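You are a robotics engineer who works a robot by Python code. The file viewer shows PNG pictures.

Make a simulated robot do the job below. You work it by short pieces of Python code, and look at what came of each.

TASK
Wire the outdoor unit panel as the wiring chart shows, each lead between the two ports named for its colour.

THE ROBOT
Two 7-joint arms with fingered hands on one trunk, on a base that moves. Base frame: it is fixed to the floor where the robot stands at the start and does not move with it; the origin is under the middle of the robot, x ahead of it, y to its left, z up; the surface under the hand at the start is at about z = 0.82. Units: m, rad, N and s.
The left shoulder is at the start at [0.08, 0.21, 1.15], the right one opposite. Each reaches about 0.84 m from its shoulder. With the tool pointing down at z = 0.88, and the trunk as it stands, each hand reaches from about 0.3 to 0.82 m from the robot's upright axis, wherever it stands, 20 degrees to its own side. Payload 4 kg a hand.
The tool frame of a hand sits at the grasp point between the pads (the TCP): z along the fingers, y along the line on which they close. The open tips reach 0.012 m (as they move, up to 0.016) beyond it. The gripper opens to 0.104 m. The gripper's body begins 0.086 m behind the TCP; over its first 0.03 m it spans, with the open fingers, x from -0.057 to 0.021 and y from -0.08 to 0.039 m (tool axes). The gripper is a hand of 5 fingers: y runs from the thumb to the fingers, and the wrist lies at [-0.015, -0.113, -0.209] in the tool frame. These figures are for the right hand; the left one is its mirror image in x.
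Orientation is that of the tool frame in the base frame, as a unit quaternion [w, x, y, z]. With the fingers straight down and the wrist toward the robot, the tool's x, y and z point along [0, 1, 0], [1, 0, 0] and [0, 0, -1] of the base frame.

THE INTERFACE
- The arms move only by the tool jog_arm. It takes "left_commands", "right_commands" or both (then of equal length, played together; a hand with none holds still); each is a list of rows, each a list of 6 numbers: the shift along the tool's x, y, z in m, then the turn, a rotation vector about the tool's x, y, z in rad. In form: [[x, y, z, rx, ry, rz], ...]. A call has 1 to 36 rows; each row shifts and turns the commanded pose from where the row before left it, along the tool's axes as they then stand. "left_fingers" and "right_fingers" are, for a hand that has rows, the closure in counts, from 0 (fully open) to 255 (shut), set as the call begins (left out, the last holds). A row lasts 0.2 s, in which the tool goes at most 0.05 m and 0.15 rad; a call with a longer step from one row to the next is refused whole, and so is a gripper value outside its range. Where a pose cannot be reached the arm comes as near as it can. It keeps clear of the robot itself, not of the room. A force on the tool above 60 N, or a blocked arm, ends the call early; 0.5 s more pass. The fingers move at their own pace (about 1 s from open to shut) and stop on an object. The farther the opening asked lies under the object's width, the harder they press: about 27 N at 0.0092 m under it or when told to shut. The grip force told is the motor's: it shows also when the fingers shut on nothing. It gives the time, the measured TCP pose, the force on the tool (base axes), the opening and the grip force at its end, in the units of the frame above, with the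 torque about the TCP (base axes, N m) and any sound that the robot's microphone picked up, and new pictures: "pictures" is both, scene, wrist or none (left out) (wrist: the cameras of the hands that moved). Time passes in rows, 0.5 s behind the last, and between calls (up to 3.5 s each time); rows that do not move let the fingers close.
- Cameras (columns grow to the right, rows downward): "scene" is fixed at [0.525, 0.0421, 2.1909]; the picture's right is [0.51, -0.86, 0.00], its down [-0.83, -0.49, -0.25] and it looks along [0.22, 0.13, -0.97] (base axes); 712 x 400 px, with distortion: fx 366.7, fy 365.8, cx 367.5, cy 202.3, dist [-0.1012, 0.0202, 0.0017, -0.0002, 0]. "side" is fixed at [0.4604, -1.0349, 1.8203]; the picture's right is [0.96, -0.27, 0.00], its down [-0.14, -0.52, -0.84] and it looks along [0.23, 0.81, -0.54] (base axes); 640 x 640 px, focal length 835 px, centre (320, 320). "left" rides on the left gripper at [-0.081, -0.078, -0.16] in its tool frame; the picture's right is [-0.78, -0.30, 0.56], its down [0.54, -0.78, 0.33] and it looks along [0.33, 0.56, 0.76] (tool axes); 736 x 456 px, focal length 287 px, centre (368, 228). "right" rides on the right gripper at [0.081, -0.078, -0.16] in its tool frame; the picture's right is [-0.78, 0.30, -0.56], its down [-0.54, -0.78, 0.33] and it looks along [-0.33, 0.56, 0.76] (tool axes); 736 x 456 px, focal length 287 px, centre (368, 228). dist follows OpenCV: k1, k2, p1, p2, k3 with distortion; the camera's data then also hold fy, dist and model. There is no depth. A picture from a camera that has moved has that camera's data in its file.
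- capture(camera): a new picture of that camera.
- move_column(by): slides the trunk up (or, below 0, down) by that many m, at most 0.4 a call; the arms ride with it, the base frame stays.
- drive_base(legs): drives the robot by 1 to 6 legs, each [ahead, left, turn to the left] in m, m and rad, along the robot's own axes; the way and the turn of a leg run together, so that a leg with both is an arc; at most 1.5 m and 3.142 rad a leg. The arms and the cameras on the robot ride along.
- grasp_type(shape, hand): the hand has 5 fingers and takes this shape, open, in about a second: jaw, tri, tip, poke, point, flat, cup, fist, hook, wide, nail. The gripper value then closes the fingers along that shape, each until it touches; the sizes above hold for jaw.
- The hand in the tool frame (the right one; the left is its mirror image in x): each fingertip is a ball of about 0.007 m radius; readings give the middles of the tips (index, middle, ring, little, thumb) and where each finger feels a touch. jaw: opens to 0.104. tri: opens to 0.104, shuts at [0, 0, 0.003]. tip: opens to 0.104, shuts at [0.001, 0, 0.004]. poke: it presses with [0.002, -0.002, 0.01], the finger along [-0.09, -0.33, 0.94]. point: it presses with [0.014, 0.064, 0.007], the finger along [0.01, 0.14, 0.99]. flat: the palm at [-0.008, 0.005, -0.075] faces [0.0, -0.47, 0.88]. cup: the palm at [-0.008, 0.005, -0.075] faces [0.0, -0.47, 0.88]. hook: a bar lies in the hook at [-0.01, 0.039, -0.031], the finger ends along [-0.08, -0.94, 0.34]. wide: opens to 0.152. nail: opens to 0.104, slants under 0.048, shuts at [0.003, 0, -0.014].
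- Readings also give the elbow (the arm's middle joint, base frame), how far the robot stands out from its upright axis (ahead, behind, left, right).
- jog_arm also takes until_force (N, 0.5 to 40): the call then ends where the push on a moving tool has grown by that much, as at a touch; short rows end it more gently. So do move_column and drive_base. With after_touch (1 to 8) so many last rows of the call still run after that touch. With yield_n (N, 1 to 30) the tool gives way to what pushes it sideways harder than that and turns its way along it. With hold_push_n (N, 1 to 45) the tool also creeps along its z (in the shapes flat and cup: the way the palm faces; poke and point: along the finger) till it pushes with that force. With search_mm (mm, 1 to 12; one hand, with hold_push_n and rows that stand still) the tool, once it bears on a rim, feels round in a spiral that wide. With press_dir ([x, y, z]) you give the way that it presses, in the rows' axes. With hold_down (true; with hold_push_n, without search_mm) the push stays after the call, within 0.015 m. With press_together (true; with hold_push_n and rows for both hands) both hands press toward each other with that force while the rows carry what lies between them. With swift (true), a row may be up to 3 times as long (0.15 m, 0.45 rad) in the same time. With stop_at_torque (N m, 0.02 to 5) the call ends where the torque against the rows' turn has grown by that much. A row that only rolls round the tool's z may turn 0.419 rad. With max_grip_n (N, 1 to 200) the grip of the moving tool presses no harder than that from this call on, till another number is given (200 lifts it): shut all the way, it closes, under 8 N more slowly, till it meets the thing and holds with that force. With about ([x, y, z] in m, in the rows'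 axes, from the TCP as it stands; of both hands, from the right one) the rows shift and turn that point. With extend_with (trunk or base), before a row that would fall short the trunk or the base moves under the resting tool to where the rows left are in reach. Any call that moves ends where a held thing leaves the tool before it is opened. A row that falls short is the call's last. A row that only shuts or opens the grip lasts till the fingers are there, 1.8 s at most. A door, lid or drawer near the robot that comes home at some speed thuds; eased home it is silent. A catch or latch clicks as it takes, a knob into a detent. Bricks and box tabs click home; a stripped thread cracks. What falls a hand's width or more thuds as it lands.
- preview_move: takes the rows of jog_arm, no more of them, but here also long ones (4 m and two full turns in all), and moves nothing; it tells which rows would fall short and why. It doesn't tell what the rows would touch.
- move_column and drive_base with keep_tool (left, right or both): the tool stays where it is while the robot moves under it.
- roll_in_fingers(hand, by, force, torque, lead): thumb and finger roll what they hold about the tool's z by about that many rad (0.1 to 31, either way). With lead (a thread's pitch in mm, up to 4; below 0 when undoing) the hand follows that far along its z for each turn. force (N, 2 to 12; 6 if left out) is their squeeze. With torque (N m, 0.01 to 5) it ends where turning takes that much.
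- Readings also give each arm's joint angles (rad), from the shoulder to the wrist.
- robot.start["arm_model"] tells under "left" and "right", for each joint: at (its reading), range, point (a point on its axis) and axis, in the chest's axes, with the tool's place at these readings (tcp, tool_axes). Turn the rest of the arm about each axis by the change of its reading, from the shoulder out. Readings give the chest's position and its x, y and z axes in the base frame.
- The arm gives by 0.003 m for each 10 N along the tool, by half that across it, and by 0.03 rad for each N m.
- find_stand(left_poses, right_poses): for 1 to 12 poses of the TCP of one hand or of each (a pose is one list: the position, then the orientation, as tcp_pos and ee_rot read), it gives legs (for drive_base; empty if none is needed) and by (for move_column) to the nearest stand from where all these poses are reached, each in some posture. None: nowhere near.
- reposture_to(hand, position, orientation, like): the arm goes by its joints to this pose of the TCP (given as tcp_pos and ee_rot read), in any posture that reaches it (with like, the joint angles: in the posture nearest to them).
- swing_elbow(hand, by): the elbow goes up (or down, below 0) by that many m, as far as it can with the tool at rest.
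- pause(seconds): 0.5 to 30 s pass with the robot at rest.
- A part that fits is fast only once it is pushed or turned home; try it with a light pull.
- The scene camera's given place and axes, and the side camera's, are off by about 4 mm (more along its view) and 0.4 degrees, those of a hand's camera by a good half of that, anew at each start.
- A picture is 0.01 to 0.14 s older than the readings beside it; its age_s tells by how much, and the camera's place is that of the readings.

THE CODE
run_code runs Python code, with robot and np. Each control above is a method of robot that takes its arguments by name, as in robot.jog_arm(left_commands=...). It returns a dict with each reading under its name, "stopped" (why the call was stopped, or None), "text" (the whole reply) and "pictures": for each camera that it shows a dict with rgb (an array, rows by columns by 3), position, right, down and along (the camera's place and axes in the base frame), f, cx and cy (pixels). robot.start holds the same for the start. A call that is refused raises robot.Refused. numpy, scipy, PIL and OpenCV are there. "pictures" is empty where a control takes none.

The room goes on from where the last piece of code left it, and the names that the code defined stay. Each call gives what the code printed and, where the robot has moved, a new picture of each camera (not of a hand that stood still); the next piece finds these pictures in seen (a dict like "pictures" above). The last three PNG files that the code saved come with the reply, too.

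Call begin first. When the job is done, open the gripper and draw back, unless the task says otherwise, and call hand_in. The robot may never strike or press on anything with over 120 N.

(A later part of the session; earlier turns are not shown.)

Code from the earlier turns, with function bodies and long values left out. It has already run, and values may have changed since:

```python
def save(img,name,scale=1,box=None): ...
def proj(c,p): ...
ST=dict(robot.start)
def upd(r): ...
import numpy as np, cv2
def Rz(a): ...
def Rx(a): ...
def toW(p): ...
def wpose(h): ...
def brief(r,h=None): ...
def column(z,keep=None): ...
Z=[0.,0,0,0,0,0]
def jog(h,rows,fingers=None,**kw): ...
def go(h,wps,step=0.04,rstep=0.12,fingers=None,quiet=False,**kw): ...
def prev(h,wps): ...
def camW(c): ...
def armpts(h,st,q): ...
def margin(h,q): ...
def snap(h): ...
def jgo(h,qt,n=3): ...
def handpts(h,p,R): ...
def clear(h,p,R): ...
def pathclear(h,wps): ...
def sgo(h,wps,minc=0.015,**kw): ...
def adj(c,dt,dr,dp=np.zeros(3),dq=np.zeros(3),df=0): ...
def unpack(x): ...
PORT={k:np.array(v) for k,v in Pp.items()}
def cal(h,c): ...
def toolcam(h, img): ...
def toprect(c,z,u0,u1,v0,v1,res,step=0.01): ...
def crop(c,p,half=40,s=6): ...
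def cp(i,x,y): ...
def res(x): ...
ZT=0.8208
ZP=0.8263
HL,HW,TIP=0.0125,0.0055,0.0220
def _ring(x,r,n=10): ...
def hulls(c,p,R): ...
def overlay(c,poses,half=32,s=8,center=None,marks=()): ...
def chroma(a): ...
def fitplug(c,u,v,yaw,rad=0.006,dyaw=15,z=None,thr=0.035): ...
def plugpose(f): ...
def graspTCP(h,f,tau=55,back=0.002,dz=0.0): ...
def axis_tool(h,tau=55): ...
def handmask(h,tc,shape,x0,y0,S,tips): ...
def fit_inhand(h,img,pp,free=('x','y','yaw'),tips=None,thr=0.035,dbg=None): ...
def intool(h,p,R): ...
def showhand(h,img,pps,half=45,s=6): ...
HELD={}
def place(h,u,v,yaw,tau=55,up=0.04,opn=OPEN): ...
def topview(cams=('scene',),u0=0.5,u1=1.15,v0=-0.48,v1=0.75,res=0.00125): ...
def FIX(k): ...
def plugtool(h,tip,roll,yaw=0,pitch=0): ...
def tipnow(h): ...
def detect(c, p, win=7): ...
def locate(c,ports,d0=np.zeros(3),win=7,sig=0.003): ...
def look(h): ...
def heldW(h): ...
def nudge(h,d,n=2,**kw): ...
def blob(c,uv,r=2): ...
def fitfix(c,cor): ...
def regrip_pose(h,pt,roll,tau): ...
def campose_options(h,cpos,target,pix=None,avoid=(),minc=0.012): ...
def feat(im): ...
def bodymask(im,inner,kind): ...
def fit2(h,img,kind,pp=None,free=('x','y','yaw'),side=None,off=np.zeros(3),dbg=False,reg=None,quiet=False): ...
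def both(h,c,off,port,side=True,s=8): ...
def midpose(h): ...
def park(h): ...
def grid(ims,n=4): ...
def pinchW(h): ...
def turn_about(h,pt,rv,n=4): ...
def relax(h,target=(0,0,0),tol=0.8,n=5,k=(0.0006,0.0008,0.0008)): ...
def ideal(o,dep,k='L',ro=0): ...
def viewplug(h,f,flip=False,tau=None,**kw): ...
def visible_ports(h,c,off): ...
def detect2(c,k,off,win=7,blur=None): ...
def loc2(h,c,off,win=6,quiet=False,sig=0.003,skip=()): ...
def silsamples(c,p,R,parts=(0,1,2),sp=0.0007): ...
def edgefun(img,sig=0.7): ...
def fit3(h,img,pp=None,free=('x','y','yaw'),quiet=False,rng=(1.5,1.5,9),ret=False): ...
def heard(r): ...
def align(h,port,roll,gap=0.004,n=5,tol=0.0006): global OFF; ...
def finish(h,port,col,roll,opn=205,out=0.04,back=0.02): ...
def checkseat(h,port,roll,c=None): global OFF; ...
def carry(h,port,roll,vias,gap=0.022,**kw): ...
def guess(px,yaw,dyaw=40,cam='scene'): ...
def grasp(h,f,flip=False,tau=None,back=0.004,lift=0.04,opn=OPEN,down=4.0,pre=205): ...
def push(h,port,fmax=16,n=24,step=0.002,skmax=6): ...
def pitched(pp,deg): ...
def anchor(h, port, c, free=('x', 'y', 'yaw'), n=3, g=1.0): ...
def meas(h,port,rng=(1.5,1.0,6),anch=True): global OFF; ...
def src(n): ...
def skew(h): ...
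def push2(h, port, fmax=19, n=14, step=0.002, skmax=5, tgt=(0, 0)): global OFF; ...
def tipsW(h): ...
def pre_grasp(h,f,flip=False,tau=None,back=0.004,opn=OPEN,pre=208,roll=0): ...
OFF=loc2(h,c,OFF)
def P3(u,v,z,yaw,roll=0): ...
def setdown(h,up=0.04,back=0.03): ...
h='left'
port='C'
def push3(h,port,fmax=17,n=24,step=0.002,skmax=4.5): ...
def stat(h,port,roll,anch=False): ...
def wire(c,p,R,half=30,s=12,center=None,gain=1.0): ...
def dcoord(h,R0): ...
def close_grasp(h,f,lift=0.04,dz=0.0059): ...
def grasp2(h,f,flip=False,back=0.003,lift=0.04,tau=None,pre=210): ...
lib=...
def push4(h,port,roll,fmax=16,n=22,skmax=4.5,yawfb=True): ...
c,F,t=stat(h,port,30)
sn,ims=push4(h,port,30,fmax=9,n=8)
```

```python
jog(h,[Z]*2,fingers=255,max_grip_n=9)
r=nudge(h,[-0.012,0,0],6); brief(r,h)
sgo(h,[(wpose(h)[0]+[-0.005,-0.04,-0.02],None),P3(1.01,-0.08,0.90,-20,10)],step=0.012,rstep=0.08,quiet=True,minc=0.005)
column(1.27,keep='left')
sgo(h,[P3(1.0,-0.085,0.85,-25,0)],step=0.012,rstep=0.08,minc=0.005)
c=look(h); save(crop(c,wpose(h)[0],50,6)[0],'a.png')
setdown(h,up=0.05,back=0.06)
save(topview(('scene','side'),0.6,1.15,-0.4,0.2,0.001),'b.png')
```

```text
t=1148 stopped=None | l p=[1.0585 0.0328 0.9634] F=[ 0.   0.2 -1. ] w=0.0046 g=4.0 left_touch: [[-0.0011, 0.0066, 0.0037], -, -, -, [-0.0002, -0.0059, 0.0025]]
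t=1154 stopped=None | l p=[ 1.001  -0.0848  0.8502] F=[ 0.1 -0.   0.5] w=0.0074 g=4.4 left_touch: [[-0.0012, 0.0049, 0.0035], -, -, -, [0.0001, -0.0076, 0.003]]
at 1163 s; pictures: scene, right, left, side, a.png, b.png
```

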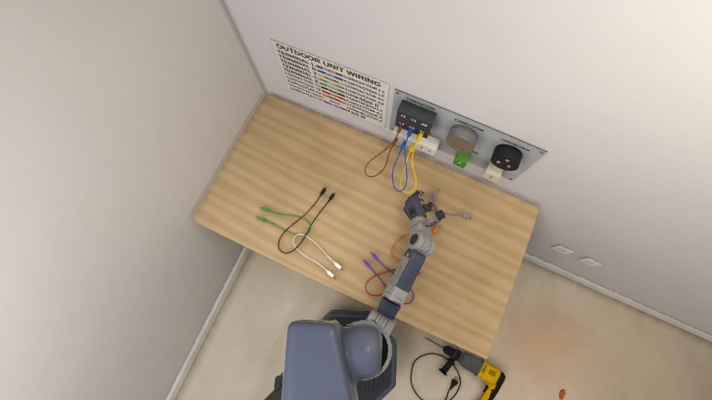

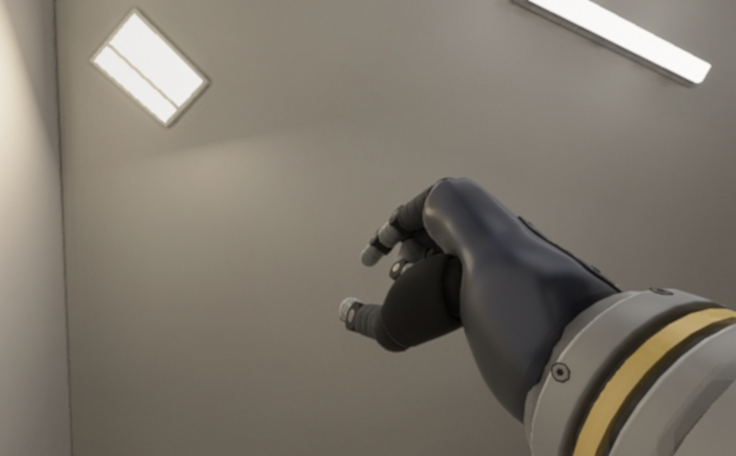

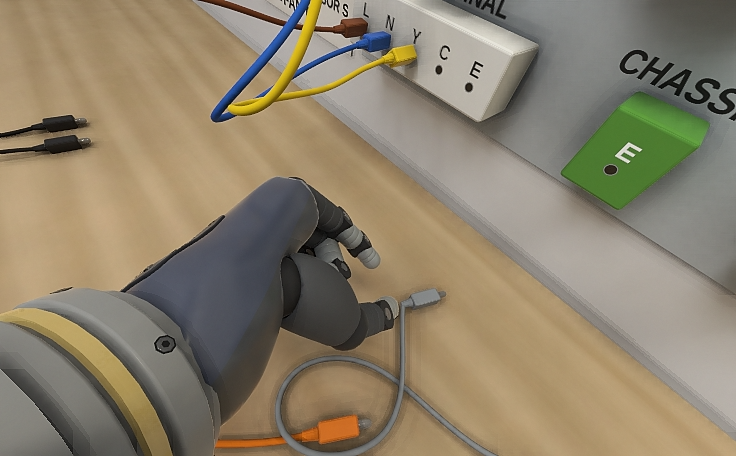

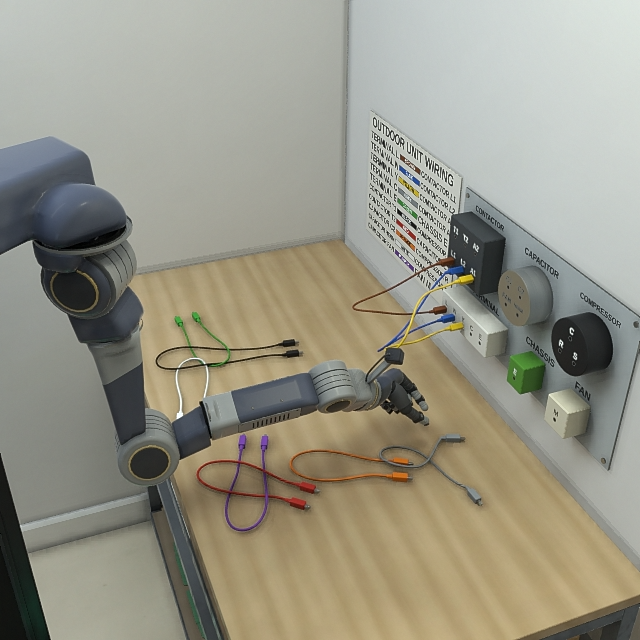

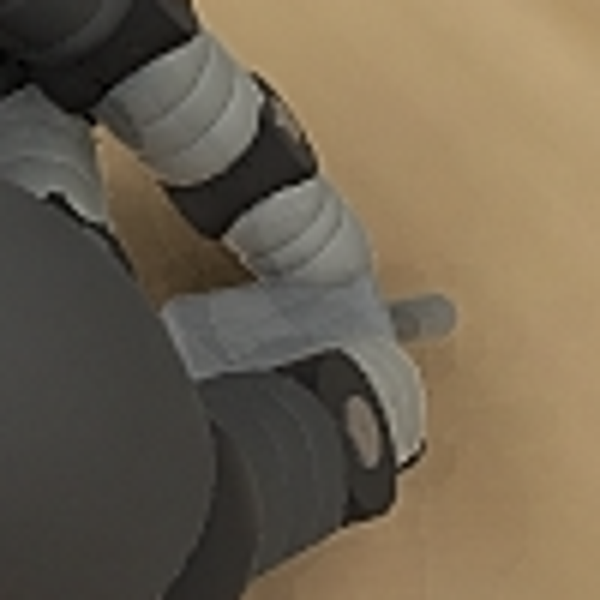

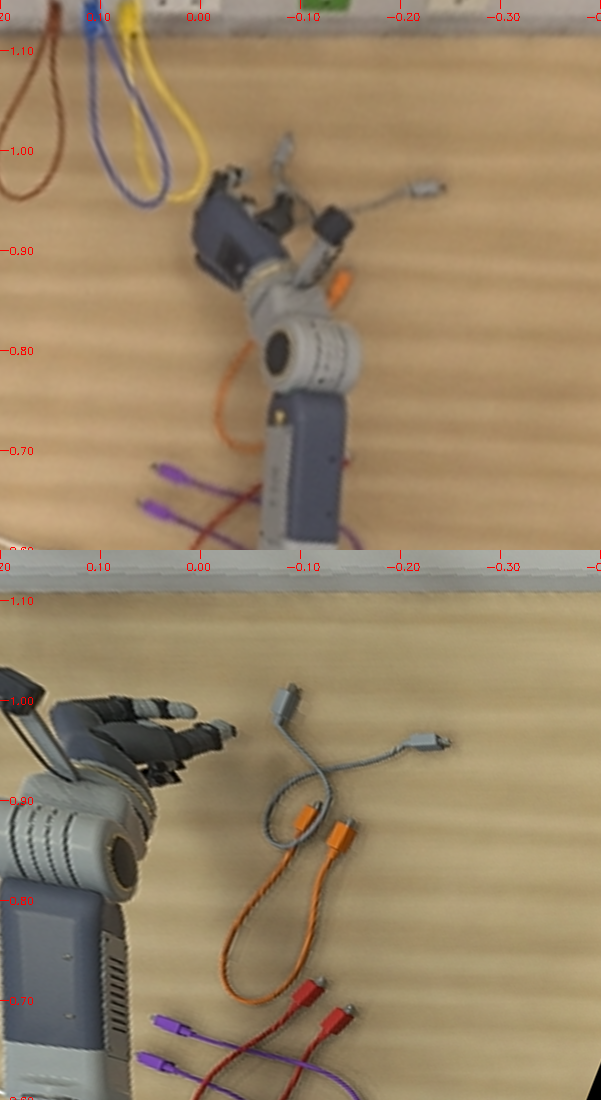

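```python
lib='''
def findcable(c,u,v,yaw,half=0.02,w=0.012,z=None,dbg=True):
    z=z or ZT+0.002; im=c['rgb'].astype(np.float32)
    for it in range(2):
        A=Rz(np.radians(yaw)); xs=np.linspace(-half,half,21); ys=np.arange(-w,w+1e-6,0.00025)
        G=np.stack(np.meshgrid(xs,ys,indexing='ij'),-1).reshape(-1,2); X=np.c_[G,np.zeros(len(G))]@A.T+[u,v,z]; q=proj(c,X).astype(np.float32).reshape(len(xs),len(ys),2)
        S=cv2.remap(im,q[...,0],q[...,1],cv2.INTER_LINEAR); ch=chroma(S); l=np.log(S.mean(2)+10); ft=np.dstack([ch/0.03,l[...,None]/0.35])
        d=np.linalg.norm(ft-np.median(ft.reshape(-1,4),0),axis=2); d=np.minimum(d,np.percentile(d,92))
        best=None
        for a in np.radians(np.arange(-20,20.1,1)):
            for b in np.arange(-w*0.7,w*0.7,0.00025):
                dist=np.abs(ys[None]-(b+np.tan(a)*xs[:,None])); k=np.clip((0.0022-dist)/0.0005,0,1); k2=np.clip((0.005-dist)/0.0005,0,1)-k
                sc=(d*k).sum()/k.sum()-(d*k2).sum()/k2.sum()
                if best is None or sc>best[0]: best=(sc,a,b)
        u,v=(np.array([u,v,0])+A@[0,best[2],0])[:2]; yaw+=np.degrees(best[1])
        if abs(best[2])<0.003: break
    print('cable %.4f %.4f %.1f score %.1f'%(u,v,yaw,best[0])); return float(u),float(v),float(yaw)
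def over(h,g,dz):
    # tool pose that puts the held plug's middle dz above the table-lying height at g
    pp,Rp=HELD[h]; R=Rz(np.radians(g[2]))@Rp.T; return np.array([g[0],g[1],ZP+dz])-R@pp,R
def cableimg(c,g):
    A=Rz(np.radians(g[2])); P0=np.array([g[0],g[1],ZT+0.002])
    return overlay(c,[heldW('left' if 'left' in HELD else 'right')],60,5,center=P0,marks=[P0+A@[x,0,0] for x in(-0.02,-0.01,0,0.01,0.02)])
'''
open('lib31.py','w').write(lib); exec(lib)
GRIP=200
f=(0.996,-0.083,-22); f,c=viewplug(h,f,rad=0.004)
a=overlay(c,[plugpose(f)],40,6)
b=grasp2(h,f)
g=(0.81,-0.066,-33)
p,R=over(h,g,0.04); p=p-Rz(np.radians(g[2]))@[0.04,0,0]
sgo(h,[(wpose(h)[0]+[-0.02,0,0.06],None),(p+[0,0,0.05],R),(p,R)],step=0.015,rstep=0.08)
c=look(h); g=findcable(c,*g)
save(np.hstack([a,b]),'b.png'); save(cableimg(c,g),'a.png')
```

```text
plug (0.9956, -0.0846, -22.567)
touch dz 0.0015 [ 0.4 -0.1 -1.5] [ 0.2  0.1 -0.4] [None, None, None, None, [0.0051, -0.0186, 0.0117]] tips z [ 8.4 38.1 32.4 29.3  9.6] F [-0.9 -0.2  1.5]
t=1171 stopped=None | l p=[ 0.9907 -0.0818  0.8317] F=[-0.1 -0.4  1.3] w=0.0057 g=12.5 left_touch: [[-0.0014, 0.0039, 0.004], -, -, -, [0.0002, -0.0085, 0.0024]]
inhand fit {'x': 0.2, 'y': -2.4, 'yaw': -0.3}
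fit3 {'x': 0.4, 'y': -0.1, 'yaw': -0.1} score 0.82 n=46
fit3 {'x': -0.2, 'y': 0.0, 'yaw': -1.1} score 0.86 n=50
e -0.5 pinch down 2.0 1.6 tips in plug frame mm [[-2.9, 11.1, 4.6], [-3.5, -10.7, 3.9]]
t=1180 stopped=None | l p=[ 0.7734 -0.0371  0.8746] F=[ 0.5  0.8 -0.1] w=0.0053 g=11.9 left_touch: [[-0.0009, 0.0048, 0.004], -, -, -, [-0.0002, -0.0079, 0.0024]]
cable 0.8135 -0.0606 -41.0 score 5.0
at 1181 s; pictures: scene, left, side, b.png, a.png
```

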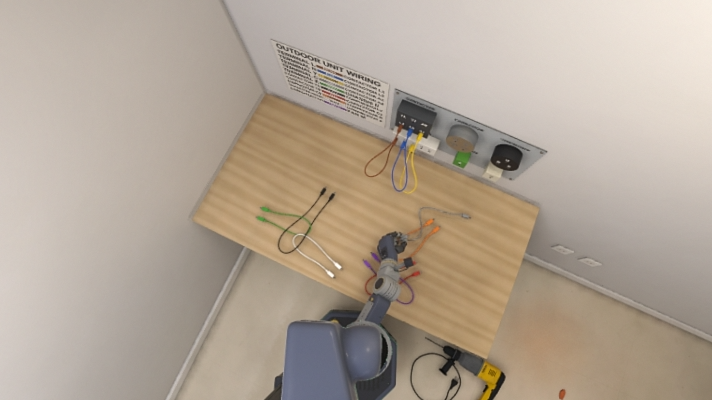

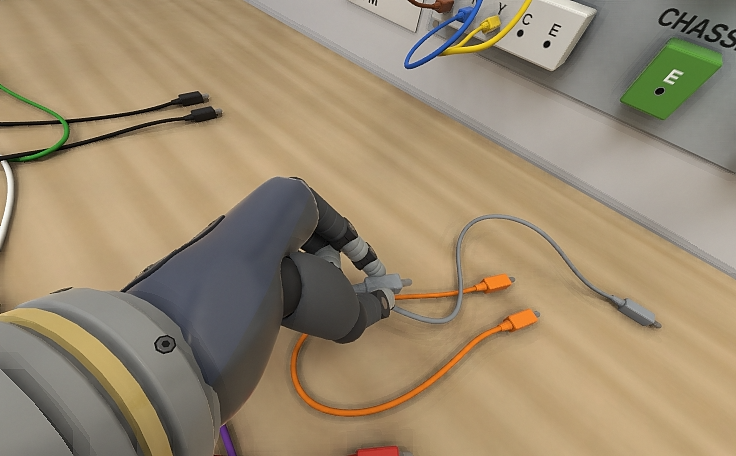

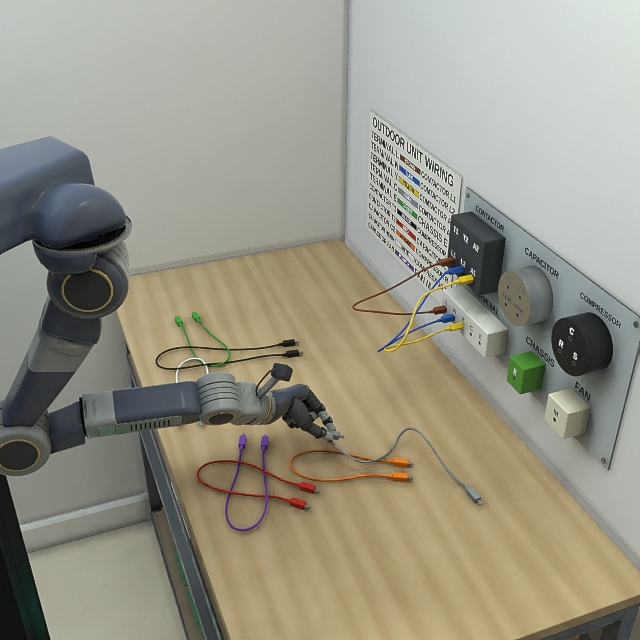

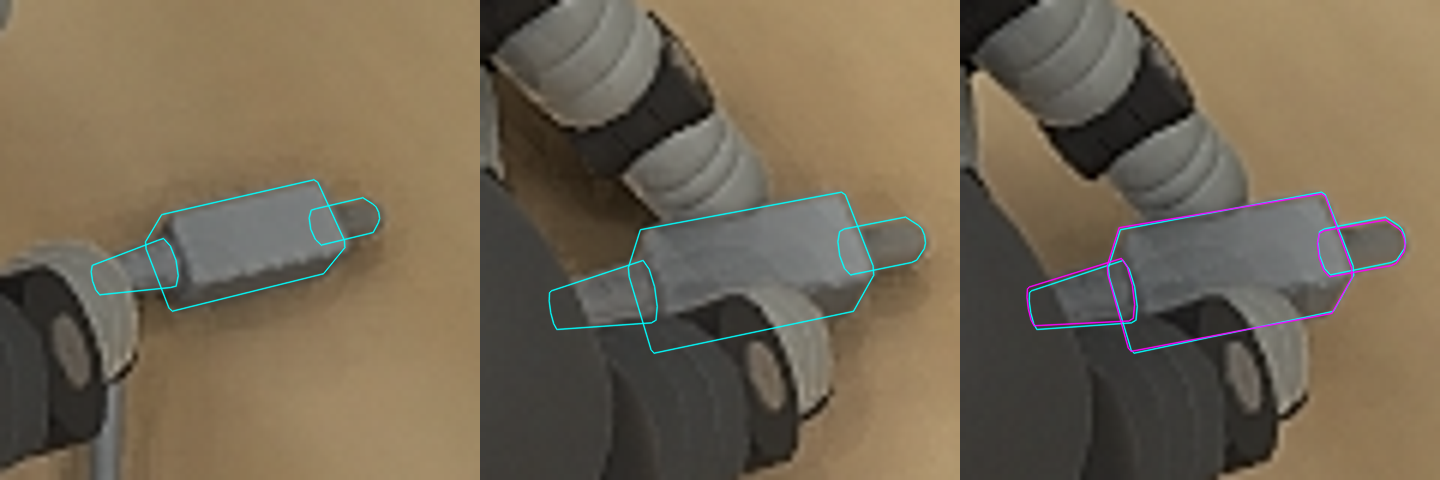

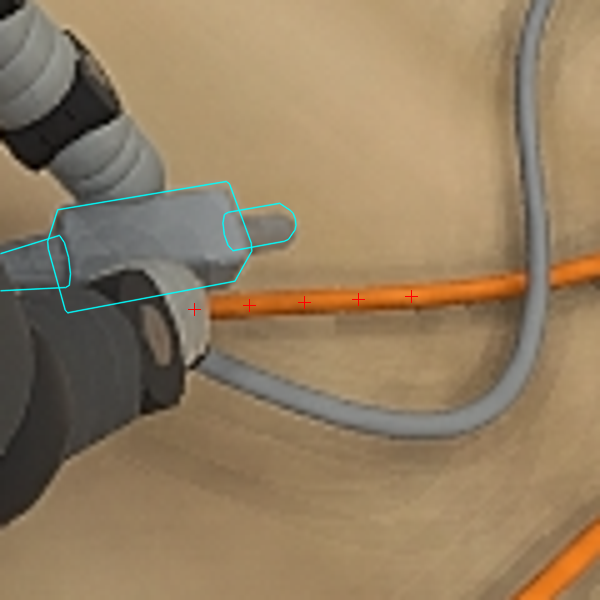

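```python
sgo(h,[(wpose(h)[0]+[0.02,-0.02,0.08],None),P3(0.95,-0.09,0.98,-20,20)],step=0.015,rstep=0.08,quiet=True)
column(1.24,keep='left')
w=[plugtool(h,(1.07,-0.06,1.0),45),plugtool(h,(1.075,-0.035,1.0),45)]
print(pathclear(h,w)); sgo(h,w,step=0.015,rstep=0.08,minc=0.01)
print(ST['left_joint angles'],toW(ST['left_elbow']))
c=look(h); OFF=loc2(h,c,OFF)
def facerect(c,v0,v1,z0,z1,res=0.0001,u=None):
    u=(PORT['C'][0] if u is None else u)
    vs=np.arange(v1,v0,-res); zs=np.arange(z1,z0,-res); V,Zz=np.meshgrid(vs,zs)
    X=np.stack([np.full(V.size,u),V.ravel(),Zz.ravel()],1)+OFF; q=proj(c,X).astype(np.float32).reshape(*V.shape,2)
    im=cv2.remap(c['rgb'],q[...,0],q[...,1],cv2.INTER_CUBIC).copy()
    for v in np.arange(np.ceil(v0/0.005)*0.005,v1,0.005):
        x=int(round((v1-v)/res)); cv2.line(im,(x,0),(x,12),(255,0,0),1); 
        if abs(v*100-round(v*100))<1e-3: cv2.putText(im,'%.3f'%v,(x-20,26),0,0.4,(255,0,0),1)
    for z in np.arange(np.ceil(z0/0.005)*0.005,z1,0.005):
        y=int(round((z1-z)/res)); cv2.line(im,(0,y),(12,y),(255,0,0),1)
        if abs(z*100-round(z*100))<1e-3: cv2.putText(im,'%.3f'%z,(14,y+4),0,0.4,(255,0,0),1)
    return im
save(facerect(c,-0.04,0.05,0.925,1.0),'b.png'); print(PORT['C'],PORT['E'])
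```

```text
{'table': 0.137, 'wall': 0.035, 'side': 0.734}
t=1189 stopped=None | l p=[ 1.0468 -0.0373  1.0082] F=[-0.2 -0.1 -0.3] w=0.0046 g=12.1 left_touch: [[-0.0005, 0.0041, 0.0039], -, -, -, [0.0006, -0.0072, 0.0023]]
[0.899, 0.796, -0.145, 0.738, -1.51, -1.377, 2.168] [ 0.6134 -0.0998  1.0154]
off [-0.3 -0.3 -1.5] rot [-0.06  0.12  0.03] A2:0.91/0.1 C1:0.91/0.0 C2:0.89/0.1 E:0.83/0.1 FAN:0.93/0.0 HERM:0.82/0.2 T2:0.85/0.1 chE:0.95/0.1
[1.087  0.0337 0.957 ] [1.0871 0.0016 0.9571]
at 1190 s; pictures: scene, right, left, side, b.png
```

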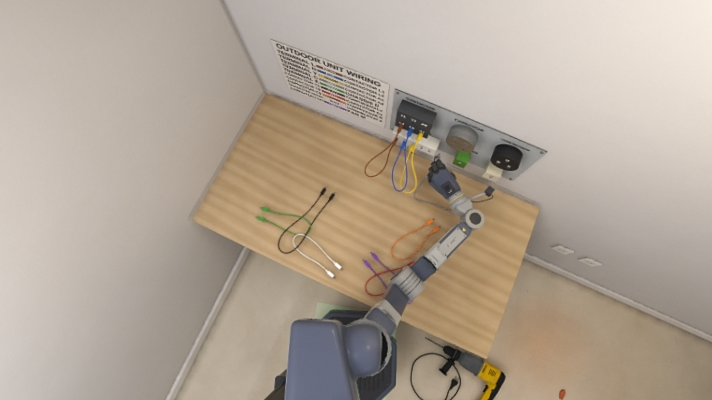

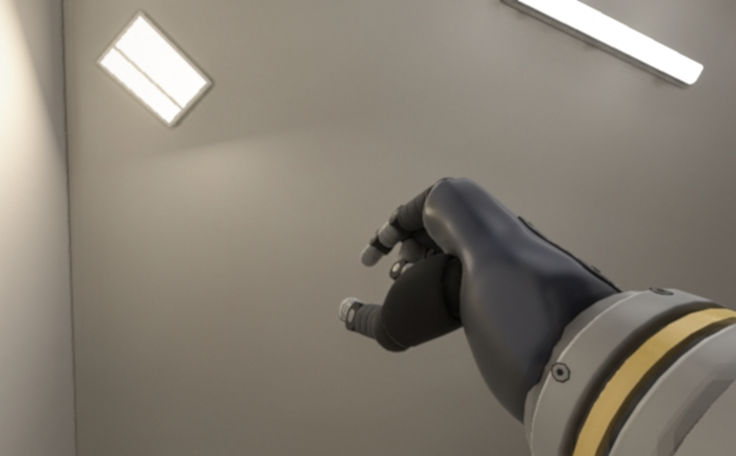

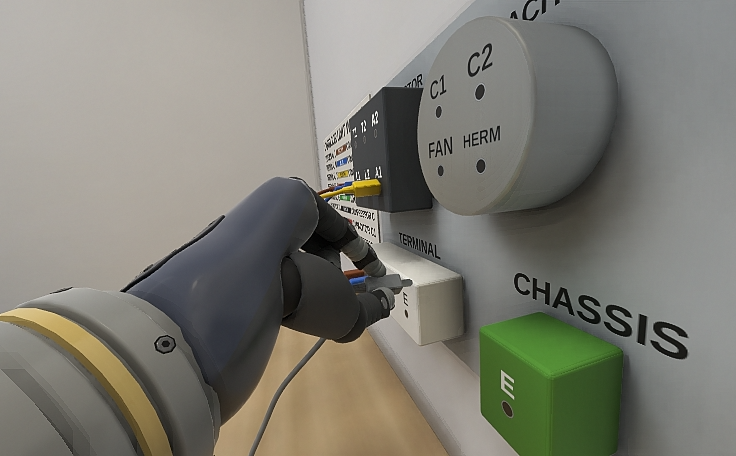

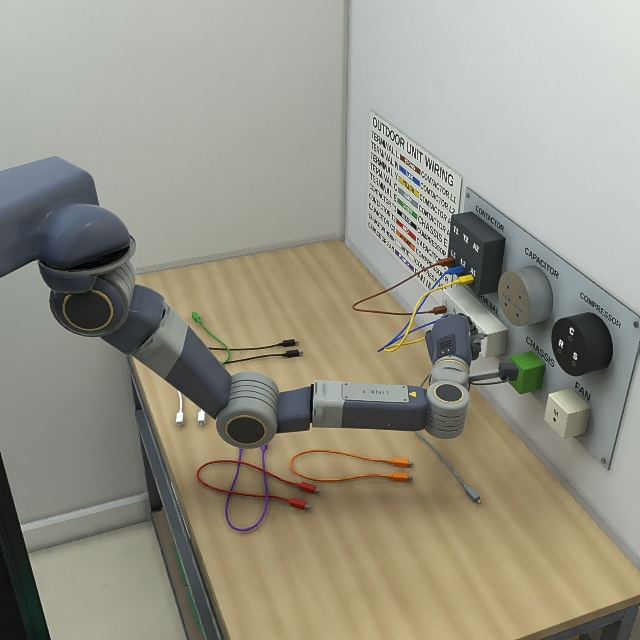

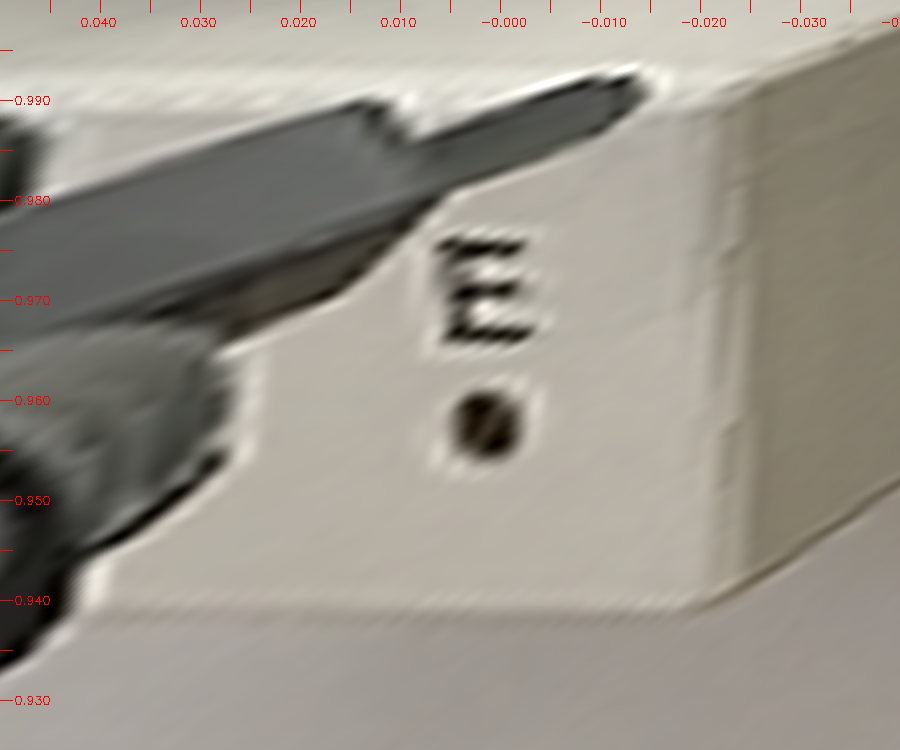

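```python
lib='''
EDGE={'term':np.array([1.087,-0.0205,0.990])}
def edgeframe(h,E,roll):
    Q=Rx(np.radians(roll)); pw,Rw=heldW(h)
    return (pw-E-OFF)@Q,(tipsW(h)[[0,4]]-E-OFF)@Q,np.degrees(Rw[:,0]@Q)[1:]
def to_edge(h,E,roll,hgt=0.009,u=0.013):
    global OFF
    Q=Rx(np.radians(roll)); tip=lambda uu,hh:E+OFF+Q@[uu+TIP,0,hh]
    w=[plugtool(h,tip(-0.03,hgt+0.004),roll)]; t=prev(h,w+[plugtool(h,tip(u,0.002),roll)])['text']
    if not t.startswith('every'): raise Exception(t.split(chr(10))[0])
    go(h,w,step=0.01,rstep=0.05,quiet=True,until_force=4)
    c=look(h); OFF=loc2(h,c,OFF,quiet=True); HELD[h]=fit3(h,c['rgb'],quiet=True)
    r=go(h,[plugtool(h,tip(u,hgt+0.002),roll)],step=0.005,rstep=0.03,quiet=True,until_force=3)
    if r['stopped']: raise Exception('touched')
    for it in range(3):
        c=look(h); OFF=loc2(h,c,OFF,quiet=True); P,T,ax=edgeframe(h,E,roll); print(' over edge',(P*1000).round(1),ax.round(1))
        if abs(P[1])<0.0007 and abs(P[2]-hgt)<0.0015: break
        nudge(h,Q@(np.array([u,0,hgt])-P))
    return c
'''
open('lib32.py','w').write(lib); exec(lib)
E=EDGE['term']
c=to_edge(h,E,45)
save(overlay(c,[heldW(h)],45,8,marks=[E+OFF+[x,0,0] for x in(0,0.015,0.03,0.044)]),'b.png')
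```

```text
over edge [14.   1.   9.4] [ 0. -0.]
 over edge [12.6 -0.1  9.3] [ 0. -0.]
at 1195 s; pictures: scene, left, side, b.png
```

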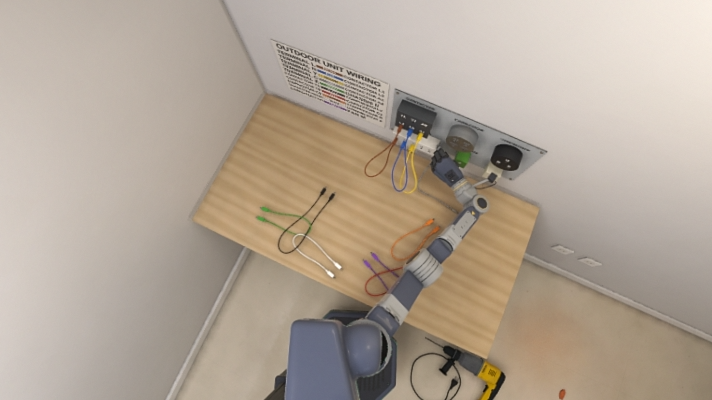

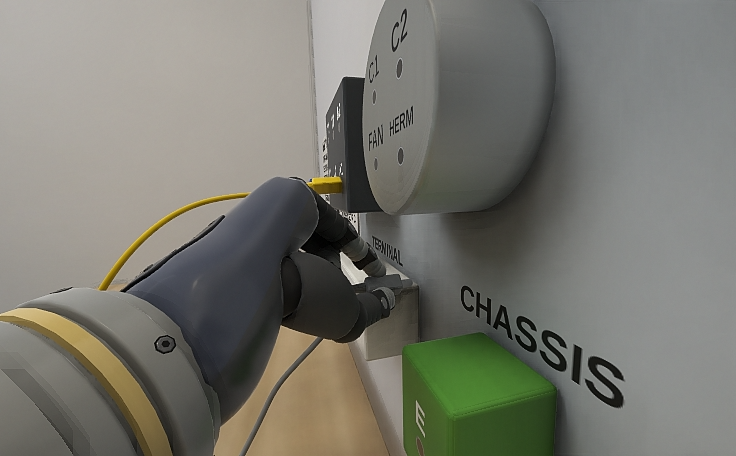

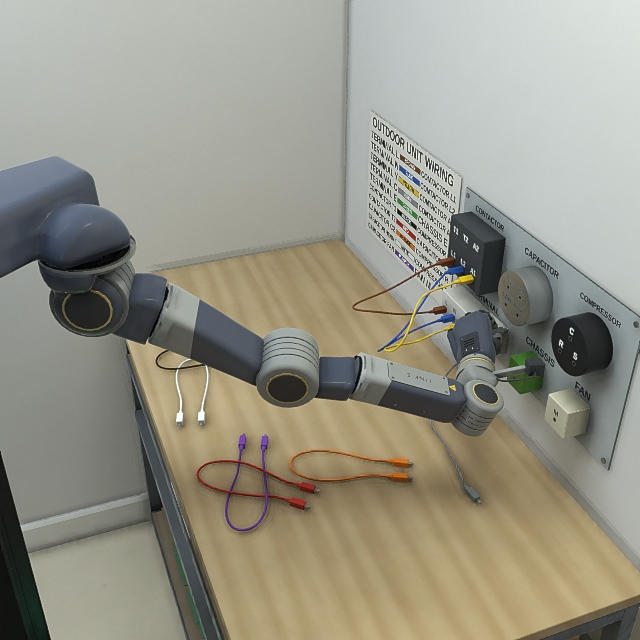

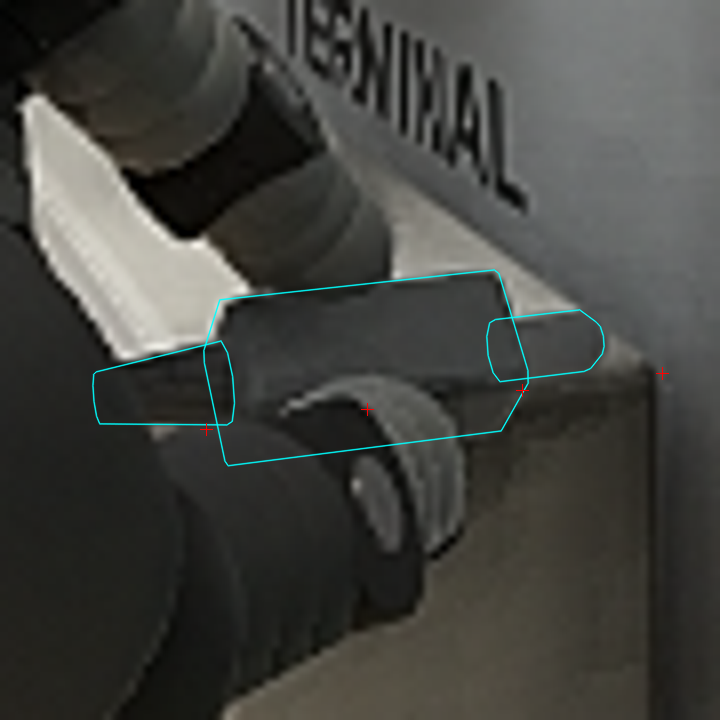

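```python
Q=Rx(np.radians(45)); ims=[]
jog(h,[Z]*3,fingers=255,max_grip_n=6)
for i in range(12):
    c=look(h); OFF=loc2(h,c,OFF,quiet=True); P,T,ax=edgeframe(h,E,45); F=toW(ST[h+'_mean force'])@Q
    print((P*1000).round(1),'idx',(T[0]*1000).round(1),'thb',(T[1]*1000).round(1),'F',F.round(1),'g%.0f'%ST[h+'_gripper_force'],(OFF*1000).round(1))
    ims.append(overlay(c,[heldW(h)],30,4))
    if T[:,2].mean()<0.006 or F[2]>6: break
    nudge(h,Q@[0,0,-0.0018 if P[2]>0.008 else -0.001],3)
save(grid(ims,5),'b.png')
```

```text
[12.6 -0.2  9.4] idx [10.1 12.  12.4] thb [  9.6 -10.9  13.8] F [ 0.2  0.2 -0.3] g3 [-0.8  0.3 -0.2]
[12.8  0.2  7.8] idx [10.2 12.4 10.8] thb [  9.8 -10.5  12.2] F [ 0.1 -0.1  0.7] g3 [-1.2 -0.6 -1. ]
[12.7 -0.9  7.3] idx [10.6 11.6 11.2] thb [  9.6 -11.1  10.9] F [0.  0.1 2.4] g6 [-1.5  0.1 -0.2]
[12.1 -1.1  7.2] idx [10.  11.5 11.1] thb [  9.  -11.2  10.8] F [ 0.9 -0.4  3.3] g6 [-0.4  0.5  0.4]
[12.4 -0.7  6.9] idx [10.3 11.9 10.8] thb [  9.3 -10.8  10.5] F [ 0.2 -0.6  4.6] g6 [-0.5  0.2  0.2]
[12.6 -1.4  6.9] idx [10.5 11.2 10.8] thb [  9.5 -11.5  10.5] F [-0.6 -0.4  5.2] g6 [-0.5  0.5  0.4]
[12.2 -0.7  6.5] idx [10.1 11.8 10.5] thb [  9.2 -10.9  10.1] F [-0.  -0.   5.6] g5 [-0.3  0.1  0.2]
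[12.3 -1.   6.6] idx [10.2 11.5 10.6] thb [  9.2 -11.2  10.2] F [ 0.1 -0.4  6.2] g6 [-0.3  0.4  0.3]
at 1206 s; pictures: scene, side, b.png
```

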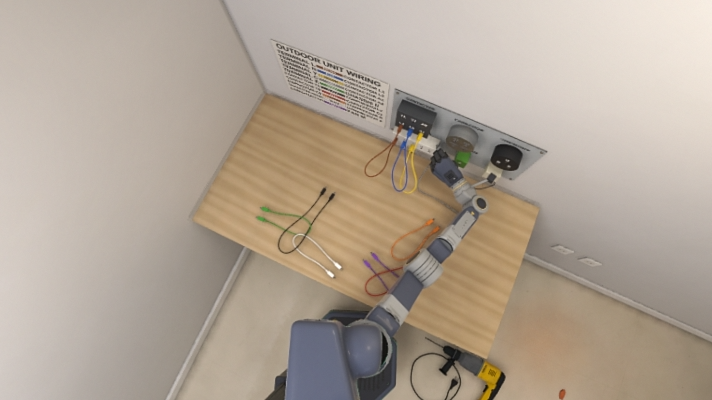

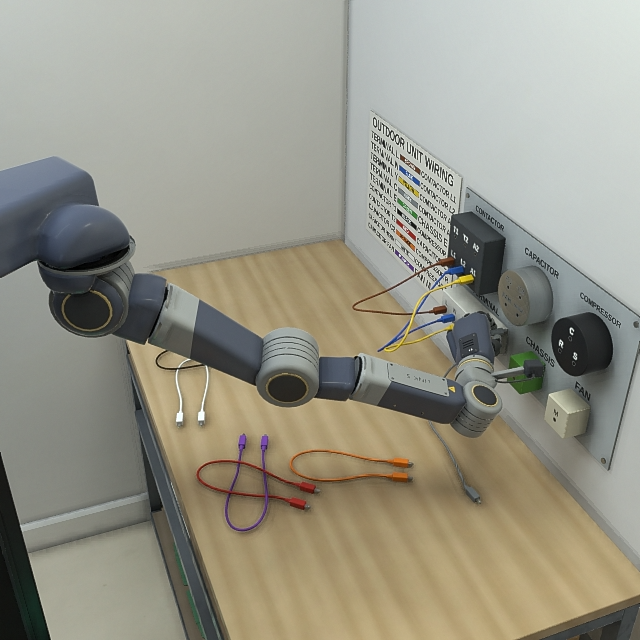

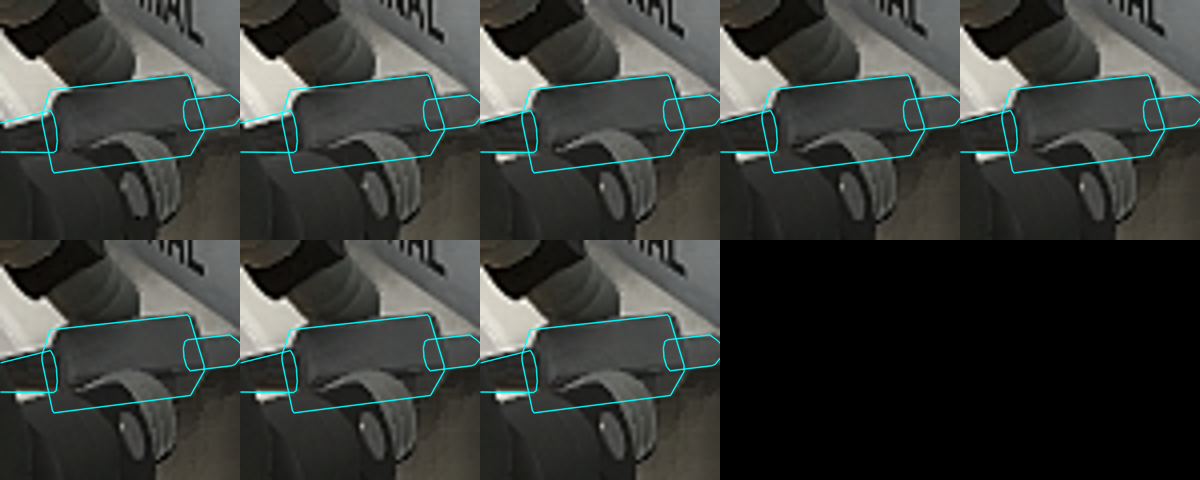

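```python
ims=[]
for gmax in (4.5,3.5,3,2.5):
    jog(h,[Z]*3,fingers=255,max_grip_n=gmax)
    c=look(h); OFF=loc2(h,c,OFF,quiet=True); P,T,ax=edgeframe(h,E,45); F=toW(ST[h+'_mean force'])@Q
    print(gmax,(P*1000).round(1),'idx',(T[0]*1000).round(1),'thb',(T[1]*1000).round(1),'F',F.round(1),'g%.1f'%ST[h+'_gripper_force'],ST['left_touch'])
    ims.append(overlay(c,[heldW(h)],30,6))
    if T[:,2].mean()<0.0085: break
save(grid(ims,4),'b.png')
```

```text
4.5 [12.2 -0.8  6.3] idx [ 8.5 11.  11.1] thb [  9.7 -12.9   9.7] F [-0.4 -0.7  5.7] g4.2 [[-0.0015, 0.0039, 0.0037], None, None, None, [-0.0011, -0.0081, 0.0032]]
3.5 [12.4 -0.8  6. ] idx [ 9.5 10.6  9.3] thb [ 10.  -10.9  10.3] F [ 0.5 -0.6  5.1] g3.4 [[-0.0005, 0.0029, 0.0031], None, None, None, [-0.001, -0.0079, 0.0035]]
3 [12.3 -1.2  5.2] idx [ 9.5 10.4  8.5] thb [  8.7 -12.7   9. ] F [-0.6 -0.1  4.9] g3.0 [[-0.0012, 0.0035, 0.0042], None, None, None, [-0.0006, -0.0072, 0.0023]]
2.5 [12.5 -0.7  4.7] idx [ 9.2 11.5  7.9] thb [  8.9 -12.2   8.5] F [-0.   0.1  4.4] g2.1 [[0.0008, 0.0036, 0.0041], None, None, None, [-0.0004, -0.0074, 0.0025]]
at 1211 s; pictures: scene, side, b.png
```

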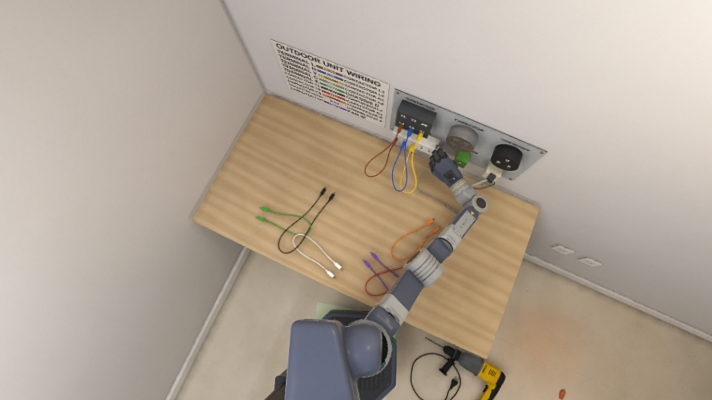

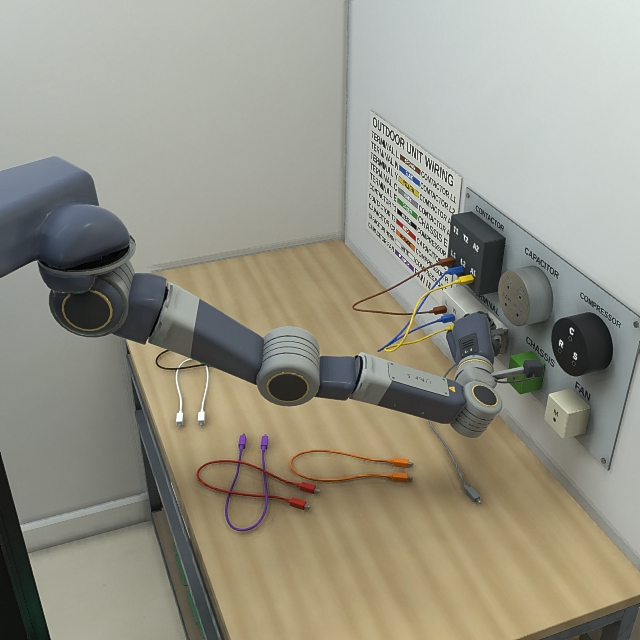

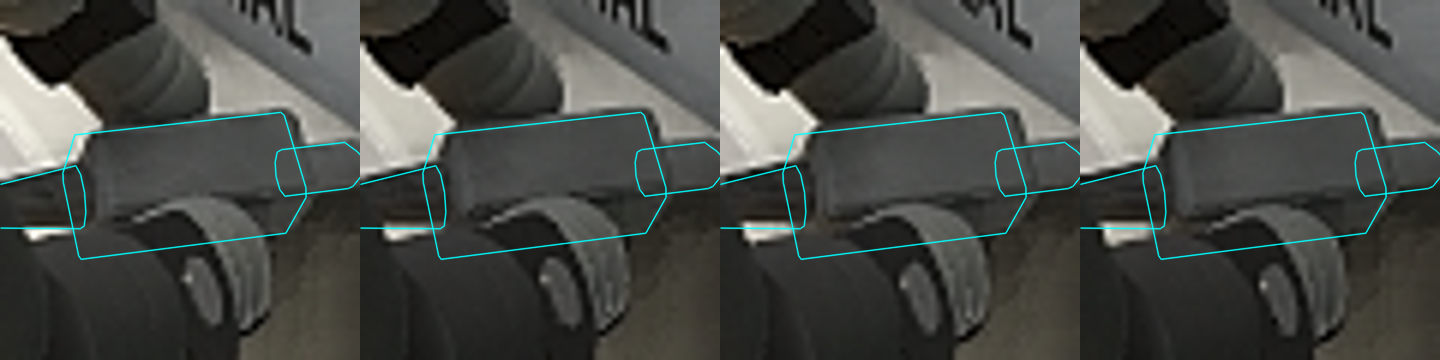

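```python
upd(robot.pause(seconds=1.0))
c=look(h); OFF=loc2(h,c,OFF,quiet=True); P,T,ax=edgeframe(h,E,45); print(P*1000,T*1000)
jog(h,[Z]*2,fingers=255,max_grip_n=8)
r=nudge(h,Q@[0,0,0.004],3); brief(r,h)
jog(h,[Z]*3,fingers=255,max_grip_n=200); brief(ST,h)
r=nudge(h,Q@[0,0,0.008],3); 
r=nudge(h,[-0.05,0,0],8); brief(r,h)
pp,Rp=HELD[h]; HELD[h]=(pp+Rp[:,2]*0.0033,Rp)
c=look(h); HELD[h]=fit3(h,c['rgb']); HELD[h]=fit3(h,c['rgb'])
print('tips in plug frame mm',((np.array(ST[h+'_fingertips'])[[0,4]]-HELD[h][0])@HELD[h][1]*1000).round(1).tolist())
save(wire(c,*heldW(h),half=32,s=10,gain=1.5),'b.png')
```

```text
[12.6263 -1.1445  4.8615] [[  9.2801  11.0087   8.0394]
 [  9.0363 -12.6293   8.6822]]
t=1215 stopped=None | l p=[ 1.0915 -0.0278  0.9986] F=[-0.4 -0.2  0. ] w=0.0037 g=3.5 left_touch: [[-0.0004, 0.0045, 0.0055], -, -, -, [0.0002, -0.0089, 0.0026]]
t=1216 stopped=None | l p=[ 1.0934 -0.0286  0.9998] F=[ 0.  -0.2 -0.2] w=0.0053 g=12.5 left_touch: [[-0.0027, 0.0048, 0.0044], -, -, -, [-0.0004, -0.0076, 0.0028]]
t=1219 stopped=None | l p=[ 1.0408 -0.034   1.0064] F=[ 0.7  0.  -0.3] w=0.0040 g=12.3 left_touch: [[-0.001, 0.0055, 0.0046], -, -, -, [-0.0008, -0.0075, 0.003]]
fit3 {'x': -0.7, 'y': -0.5, 'yaw': -2.9} score 1.27 n=56
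fit3 {'x': 0.0, 'y': 0.0, 'yaw': 0.0} score 1.27 n=56
tips in plug frame mm [[-3.5, 11.8, 0.9], [-2.9, -8.6, 0.0]]
at 1220 s; pictures: scene, left, side, b.png
```

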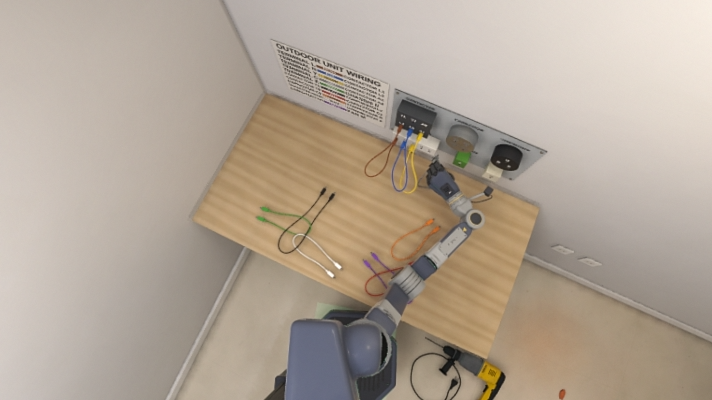

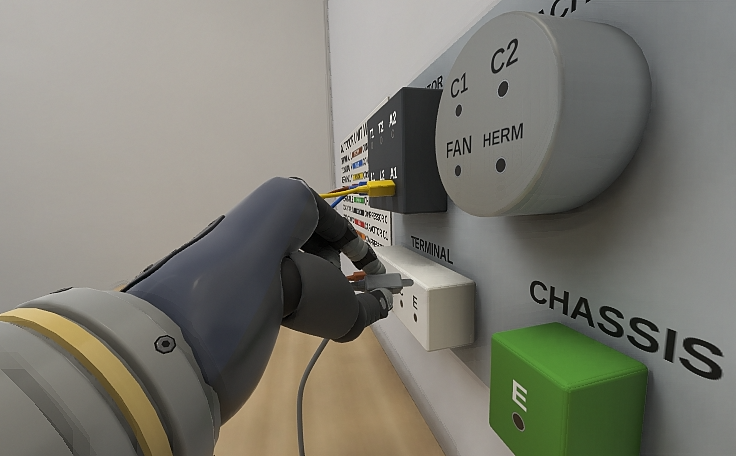

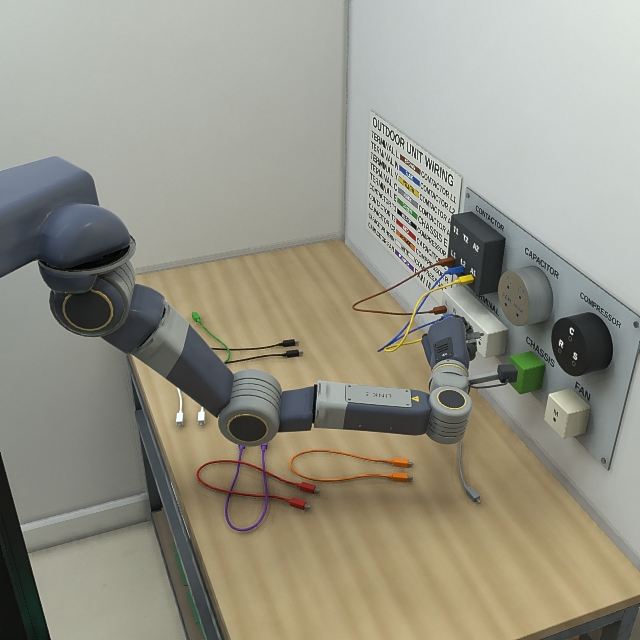

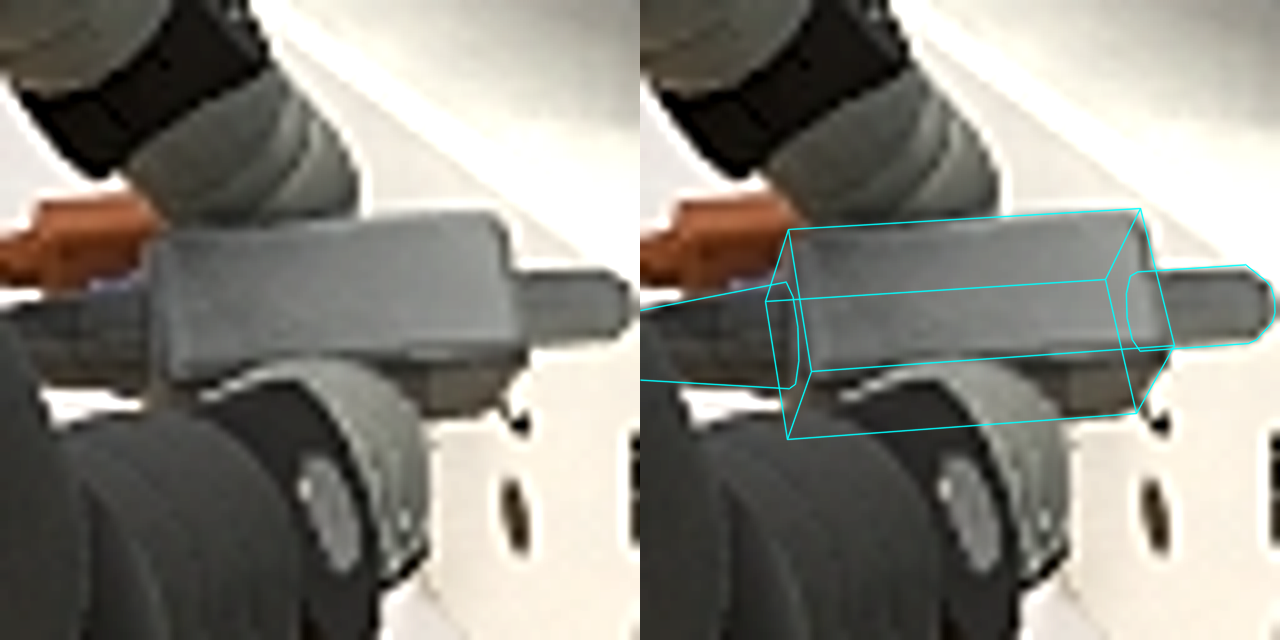

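```python
c=carry(h,port,32,[((1.062,-0.02,0.97),38,0)])
c=align(h,port,32)
sn,ims=push4(h,port,32)
save(grid(ims,5),'b.png')
```

```text
t=1222 stopped=None | l p=[1.0371 0.0349 0.9603] F=[-0.6  0.7  0.3] w=0.0046 g=12.0 left_touch: [[-0.0011, 0.0047, 0.0035], -, -, -, [0.001, -0.0069, 0.0036]]
 q [1.011, 0.735, -0.086, 0.773, -1.408, -1.302, 2.334] elbow [ 0.61 -0.08  1.01]
fit3 {'x': 0.3, 'y': 0.1, 'yaw': -0.4} score 1.16 n=56
off [-0.9 -2.2  0.5] rot [-0.04 -0.02 -0.1 ] C:0.96/0.1 E:0.97/0.1 FAN:0.91/0.0 T1:0.93/0.1 T2:0.96/0.1
 align [-21.    2.   -0.9] ang 0.6
 align [-4.7 -0.5 -0.6] ang 0.7
 align [-3.8  0.   0.2] ang 0.9
 tip [-3.7  0.1  0.1] pinch [-29.    1.6   0.5] ax [0.7 0.3] F [-0.2 -0.2 -0.3] g12 sk0.0 
 tip [-2.2 -0.4 -0. ] pinch [-27.2   1.    0.3] ax [1.2 0.2] F [-0.2 -0.1 -0.1] g12 sk0.0 
 tip [-1.1  0.3  0.4] pinch [-26.3   1.7   0.8] ax [1.2 0.2] F [-0.2 -0.1 -0.4] g12 sk0.0 
 tip [ 0.3 -0.3  0.8] pinch [-25.4   1.    0.8] ax [-0.2  0.2] F [-2.  -0.3  0.4] g16 sk0.8 
 tip [0.4 0.1 0.3] pinch [-23.5   0.2  -0.1] ax [3.6 0.5] F [-1.1 -0.6  1.1] g12 sk1.8 
 tip [1.2 0.2 0.7] pinch [-22.    0.6  -0. ] ax [1.1 0.3] F [-2.8 -2.3  0.4] g28 sk1.3 
 tip [1.2 0.3 0.7] pinch [-22.1   0.3  -0. ] ax [2.  0.1] F [-2.9 -1.5  0.4] g27 sk1.3 
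 tip [1.2 0.3 0.7] pinch [-22.1   0.3  -0. ] ax [2.  0.1] F [-2.6 -1.3  0.2] g27 sk1.3 
 tip [1.4 0.4 0.5] pinch [-22.    0.5  -0.2] ax [2.1 0.1] F [-5.2 -1.1  0.5] g27 sk0.3 
 tip [1.7 0.6 0.3] pinch [-22.1   0.7  -0. ] ax [2.9 0.1] F [-6.4 -0.9  0.8] g27 sk0.5 
 tip [1.5 0.7 0.7] pinch [-21.2   1.4   1.2] ax [3.8 0. ] F [-8.4 -0.5  1.2] g27 sk2.1 
 ABORT
at 1239 s; pictures: scene, left, side, b.png
```

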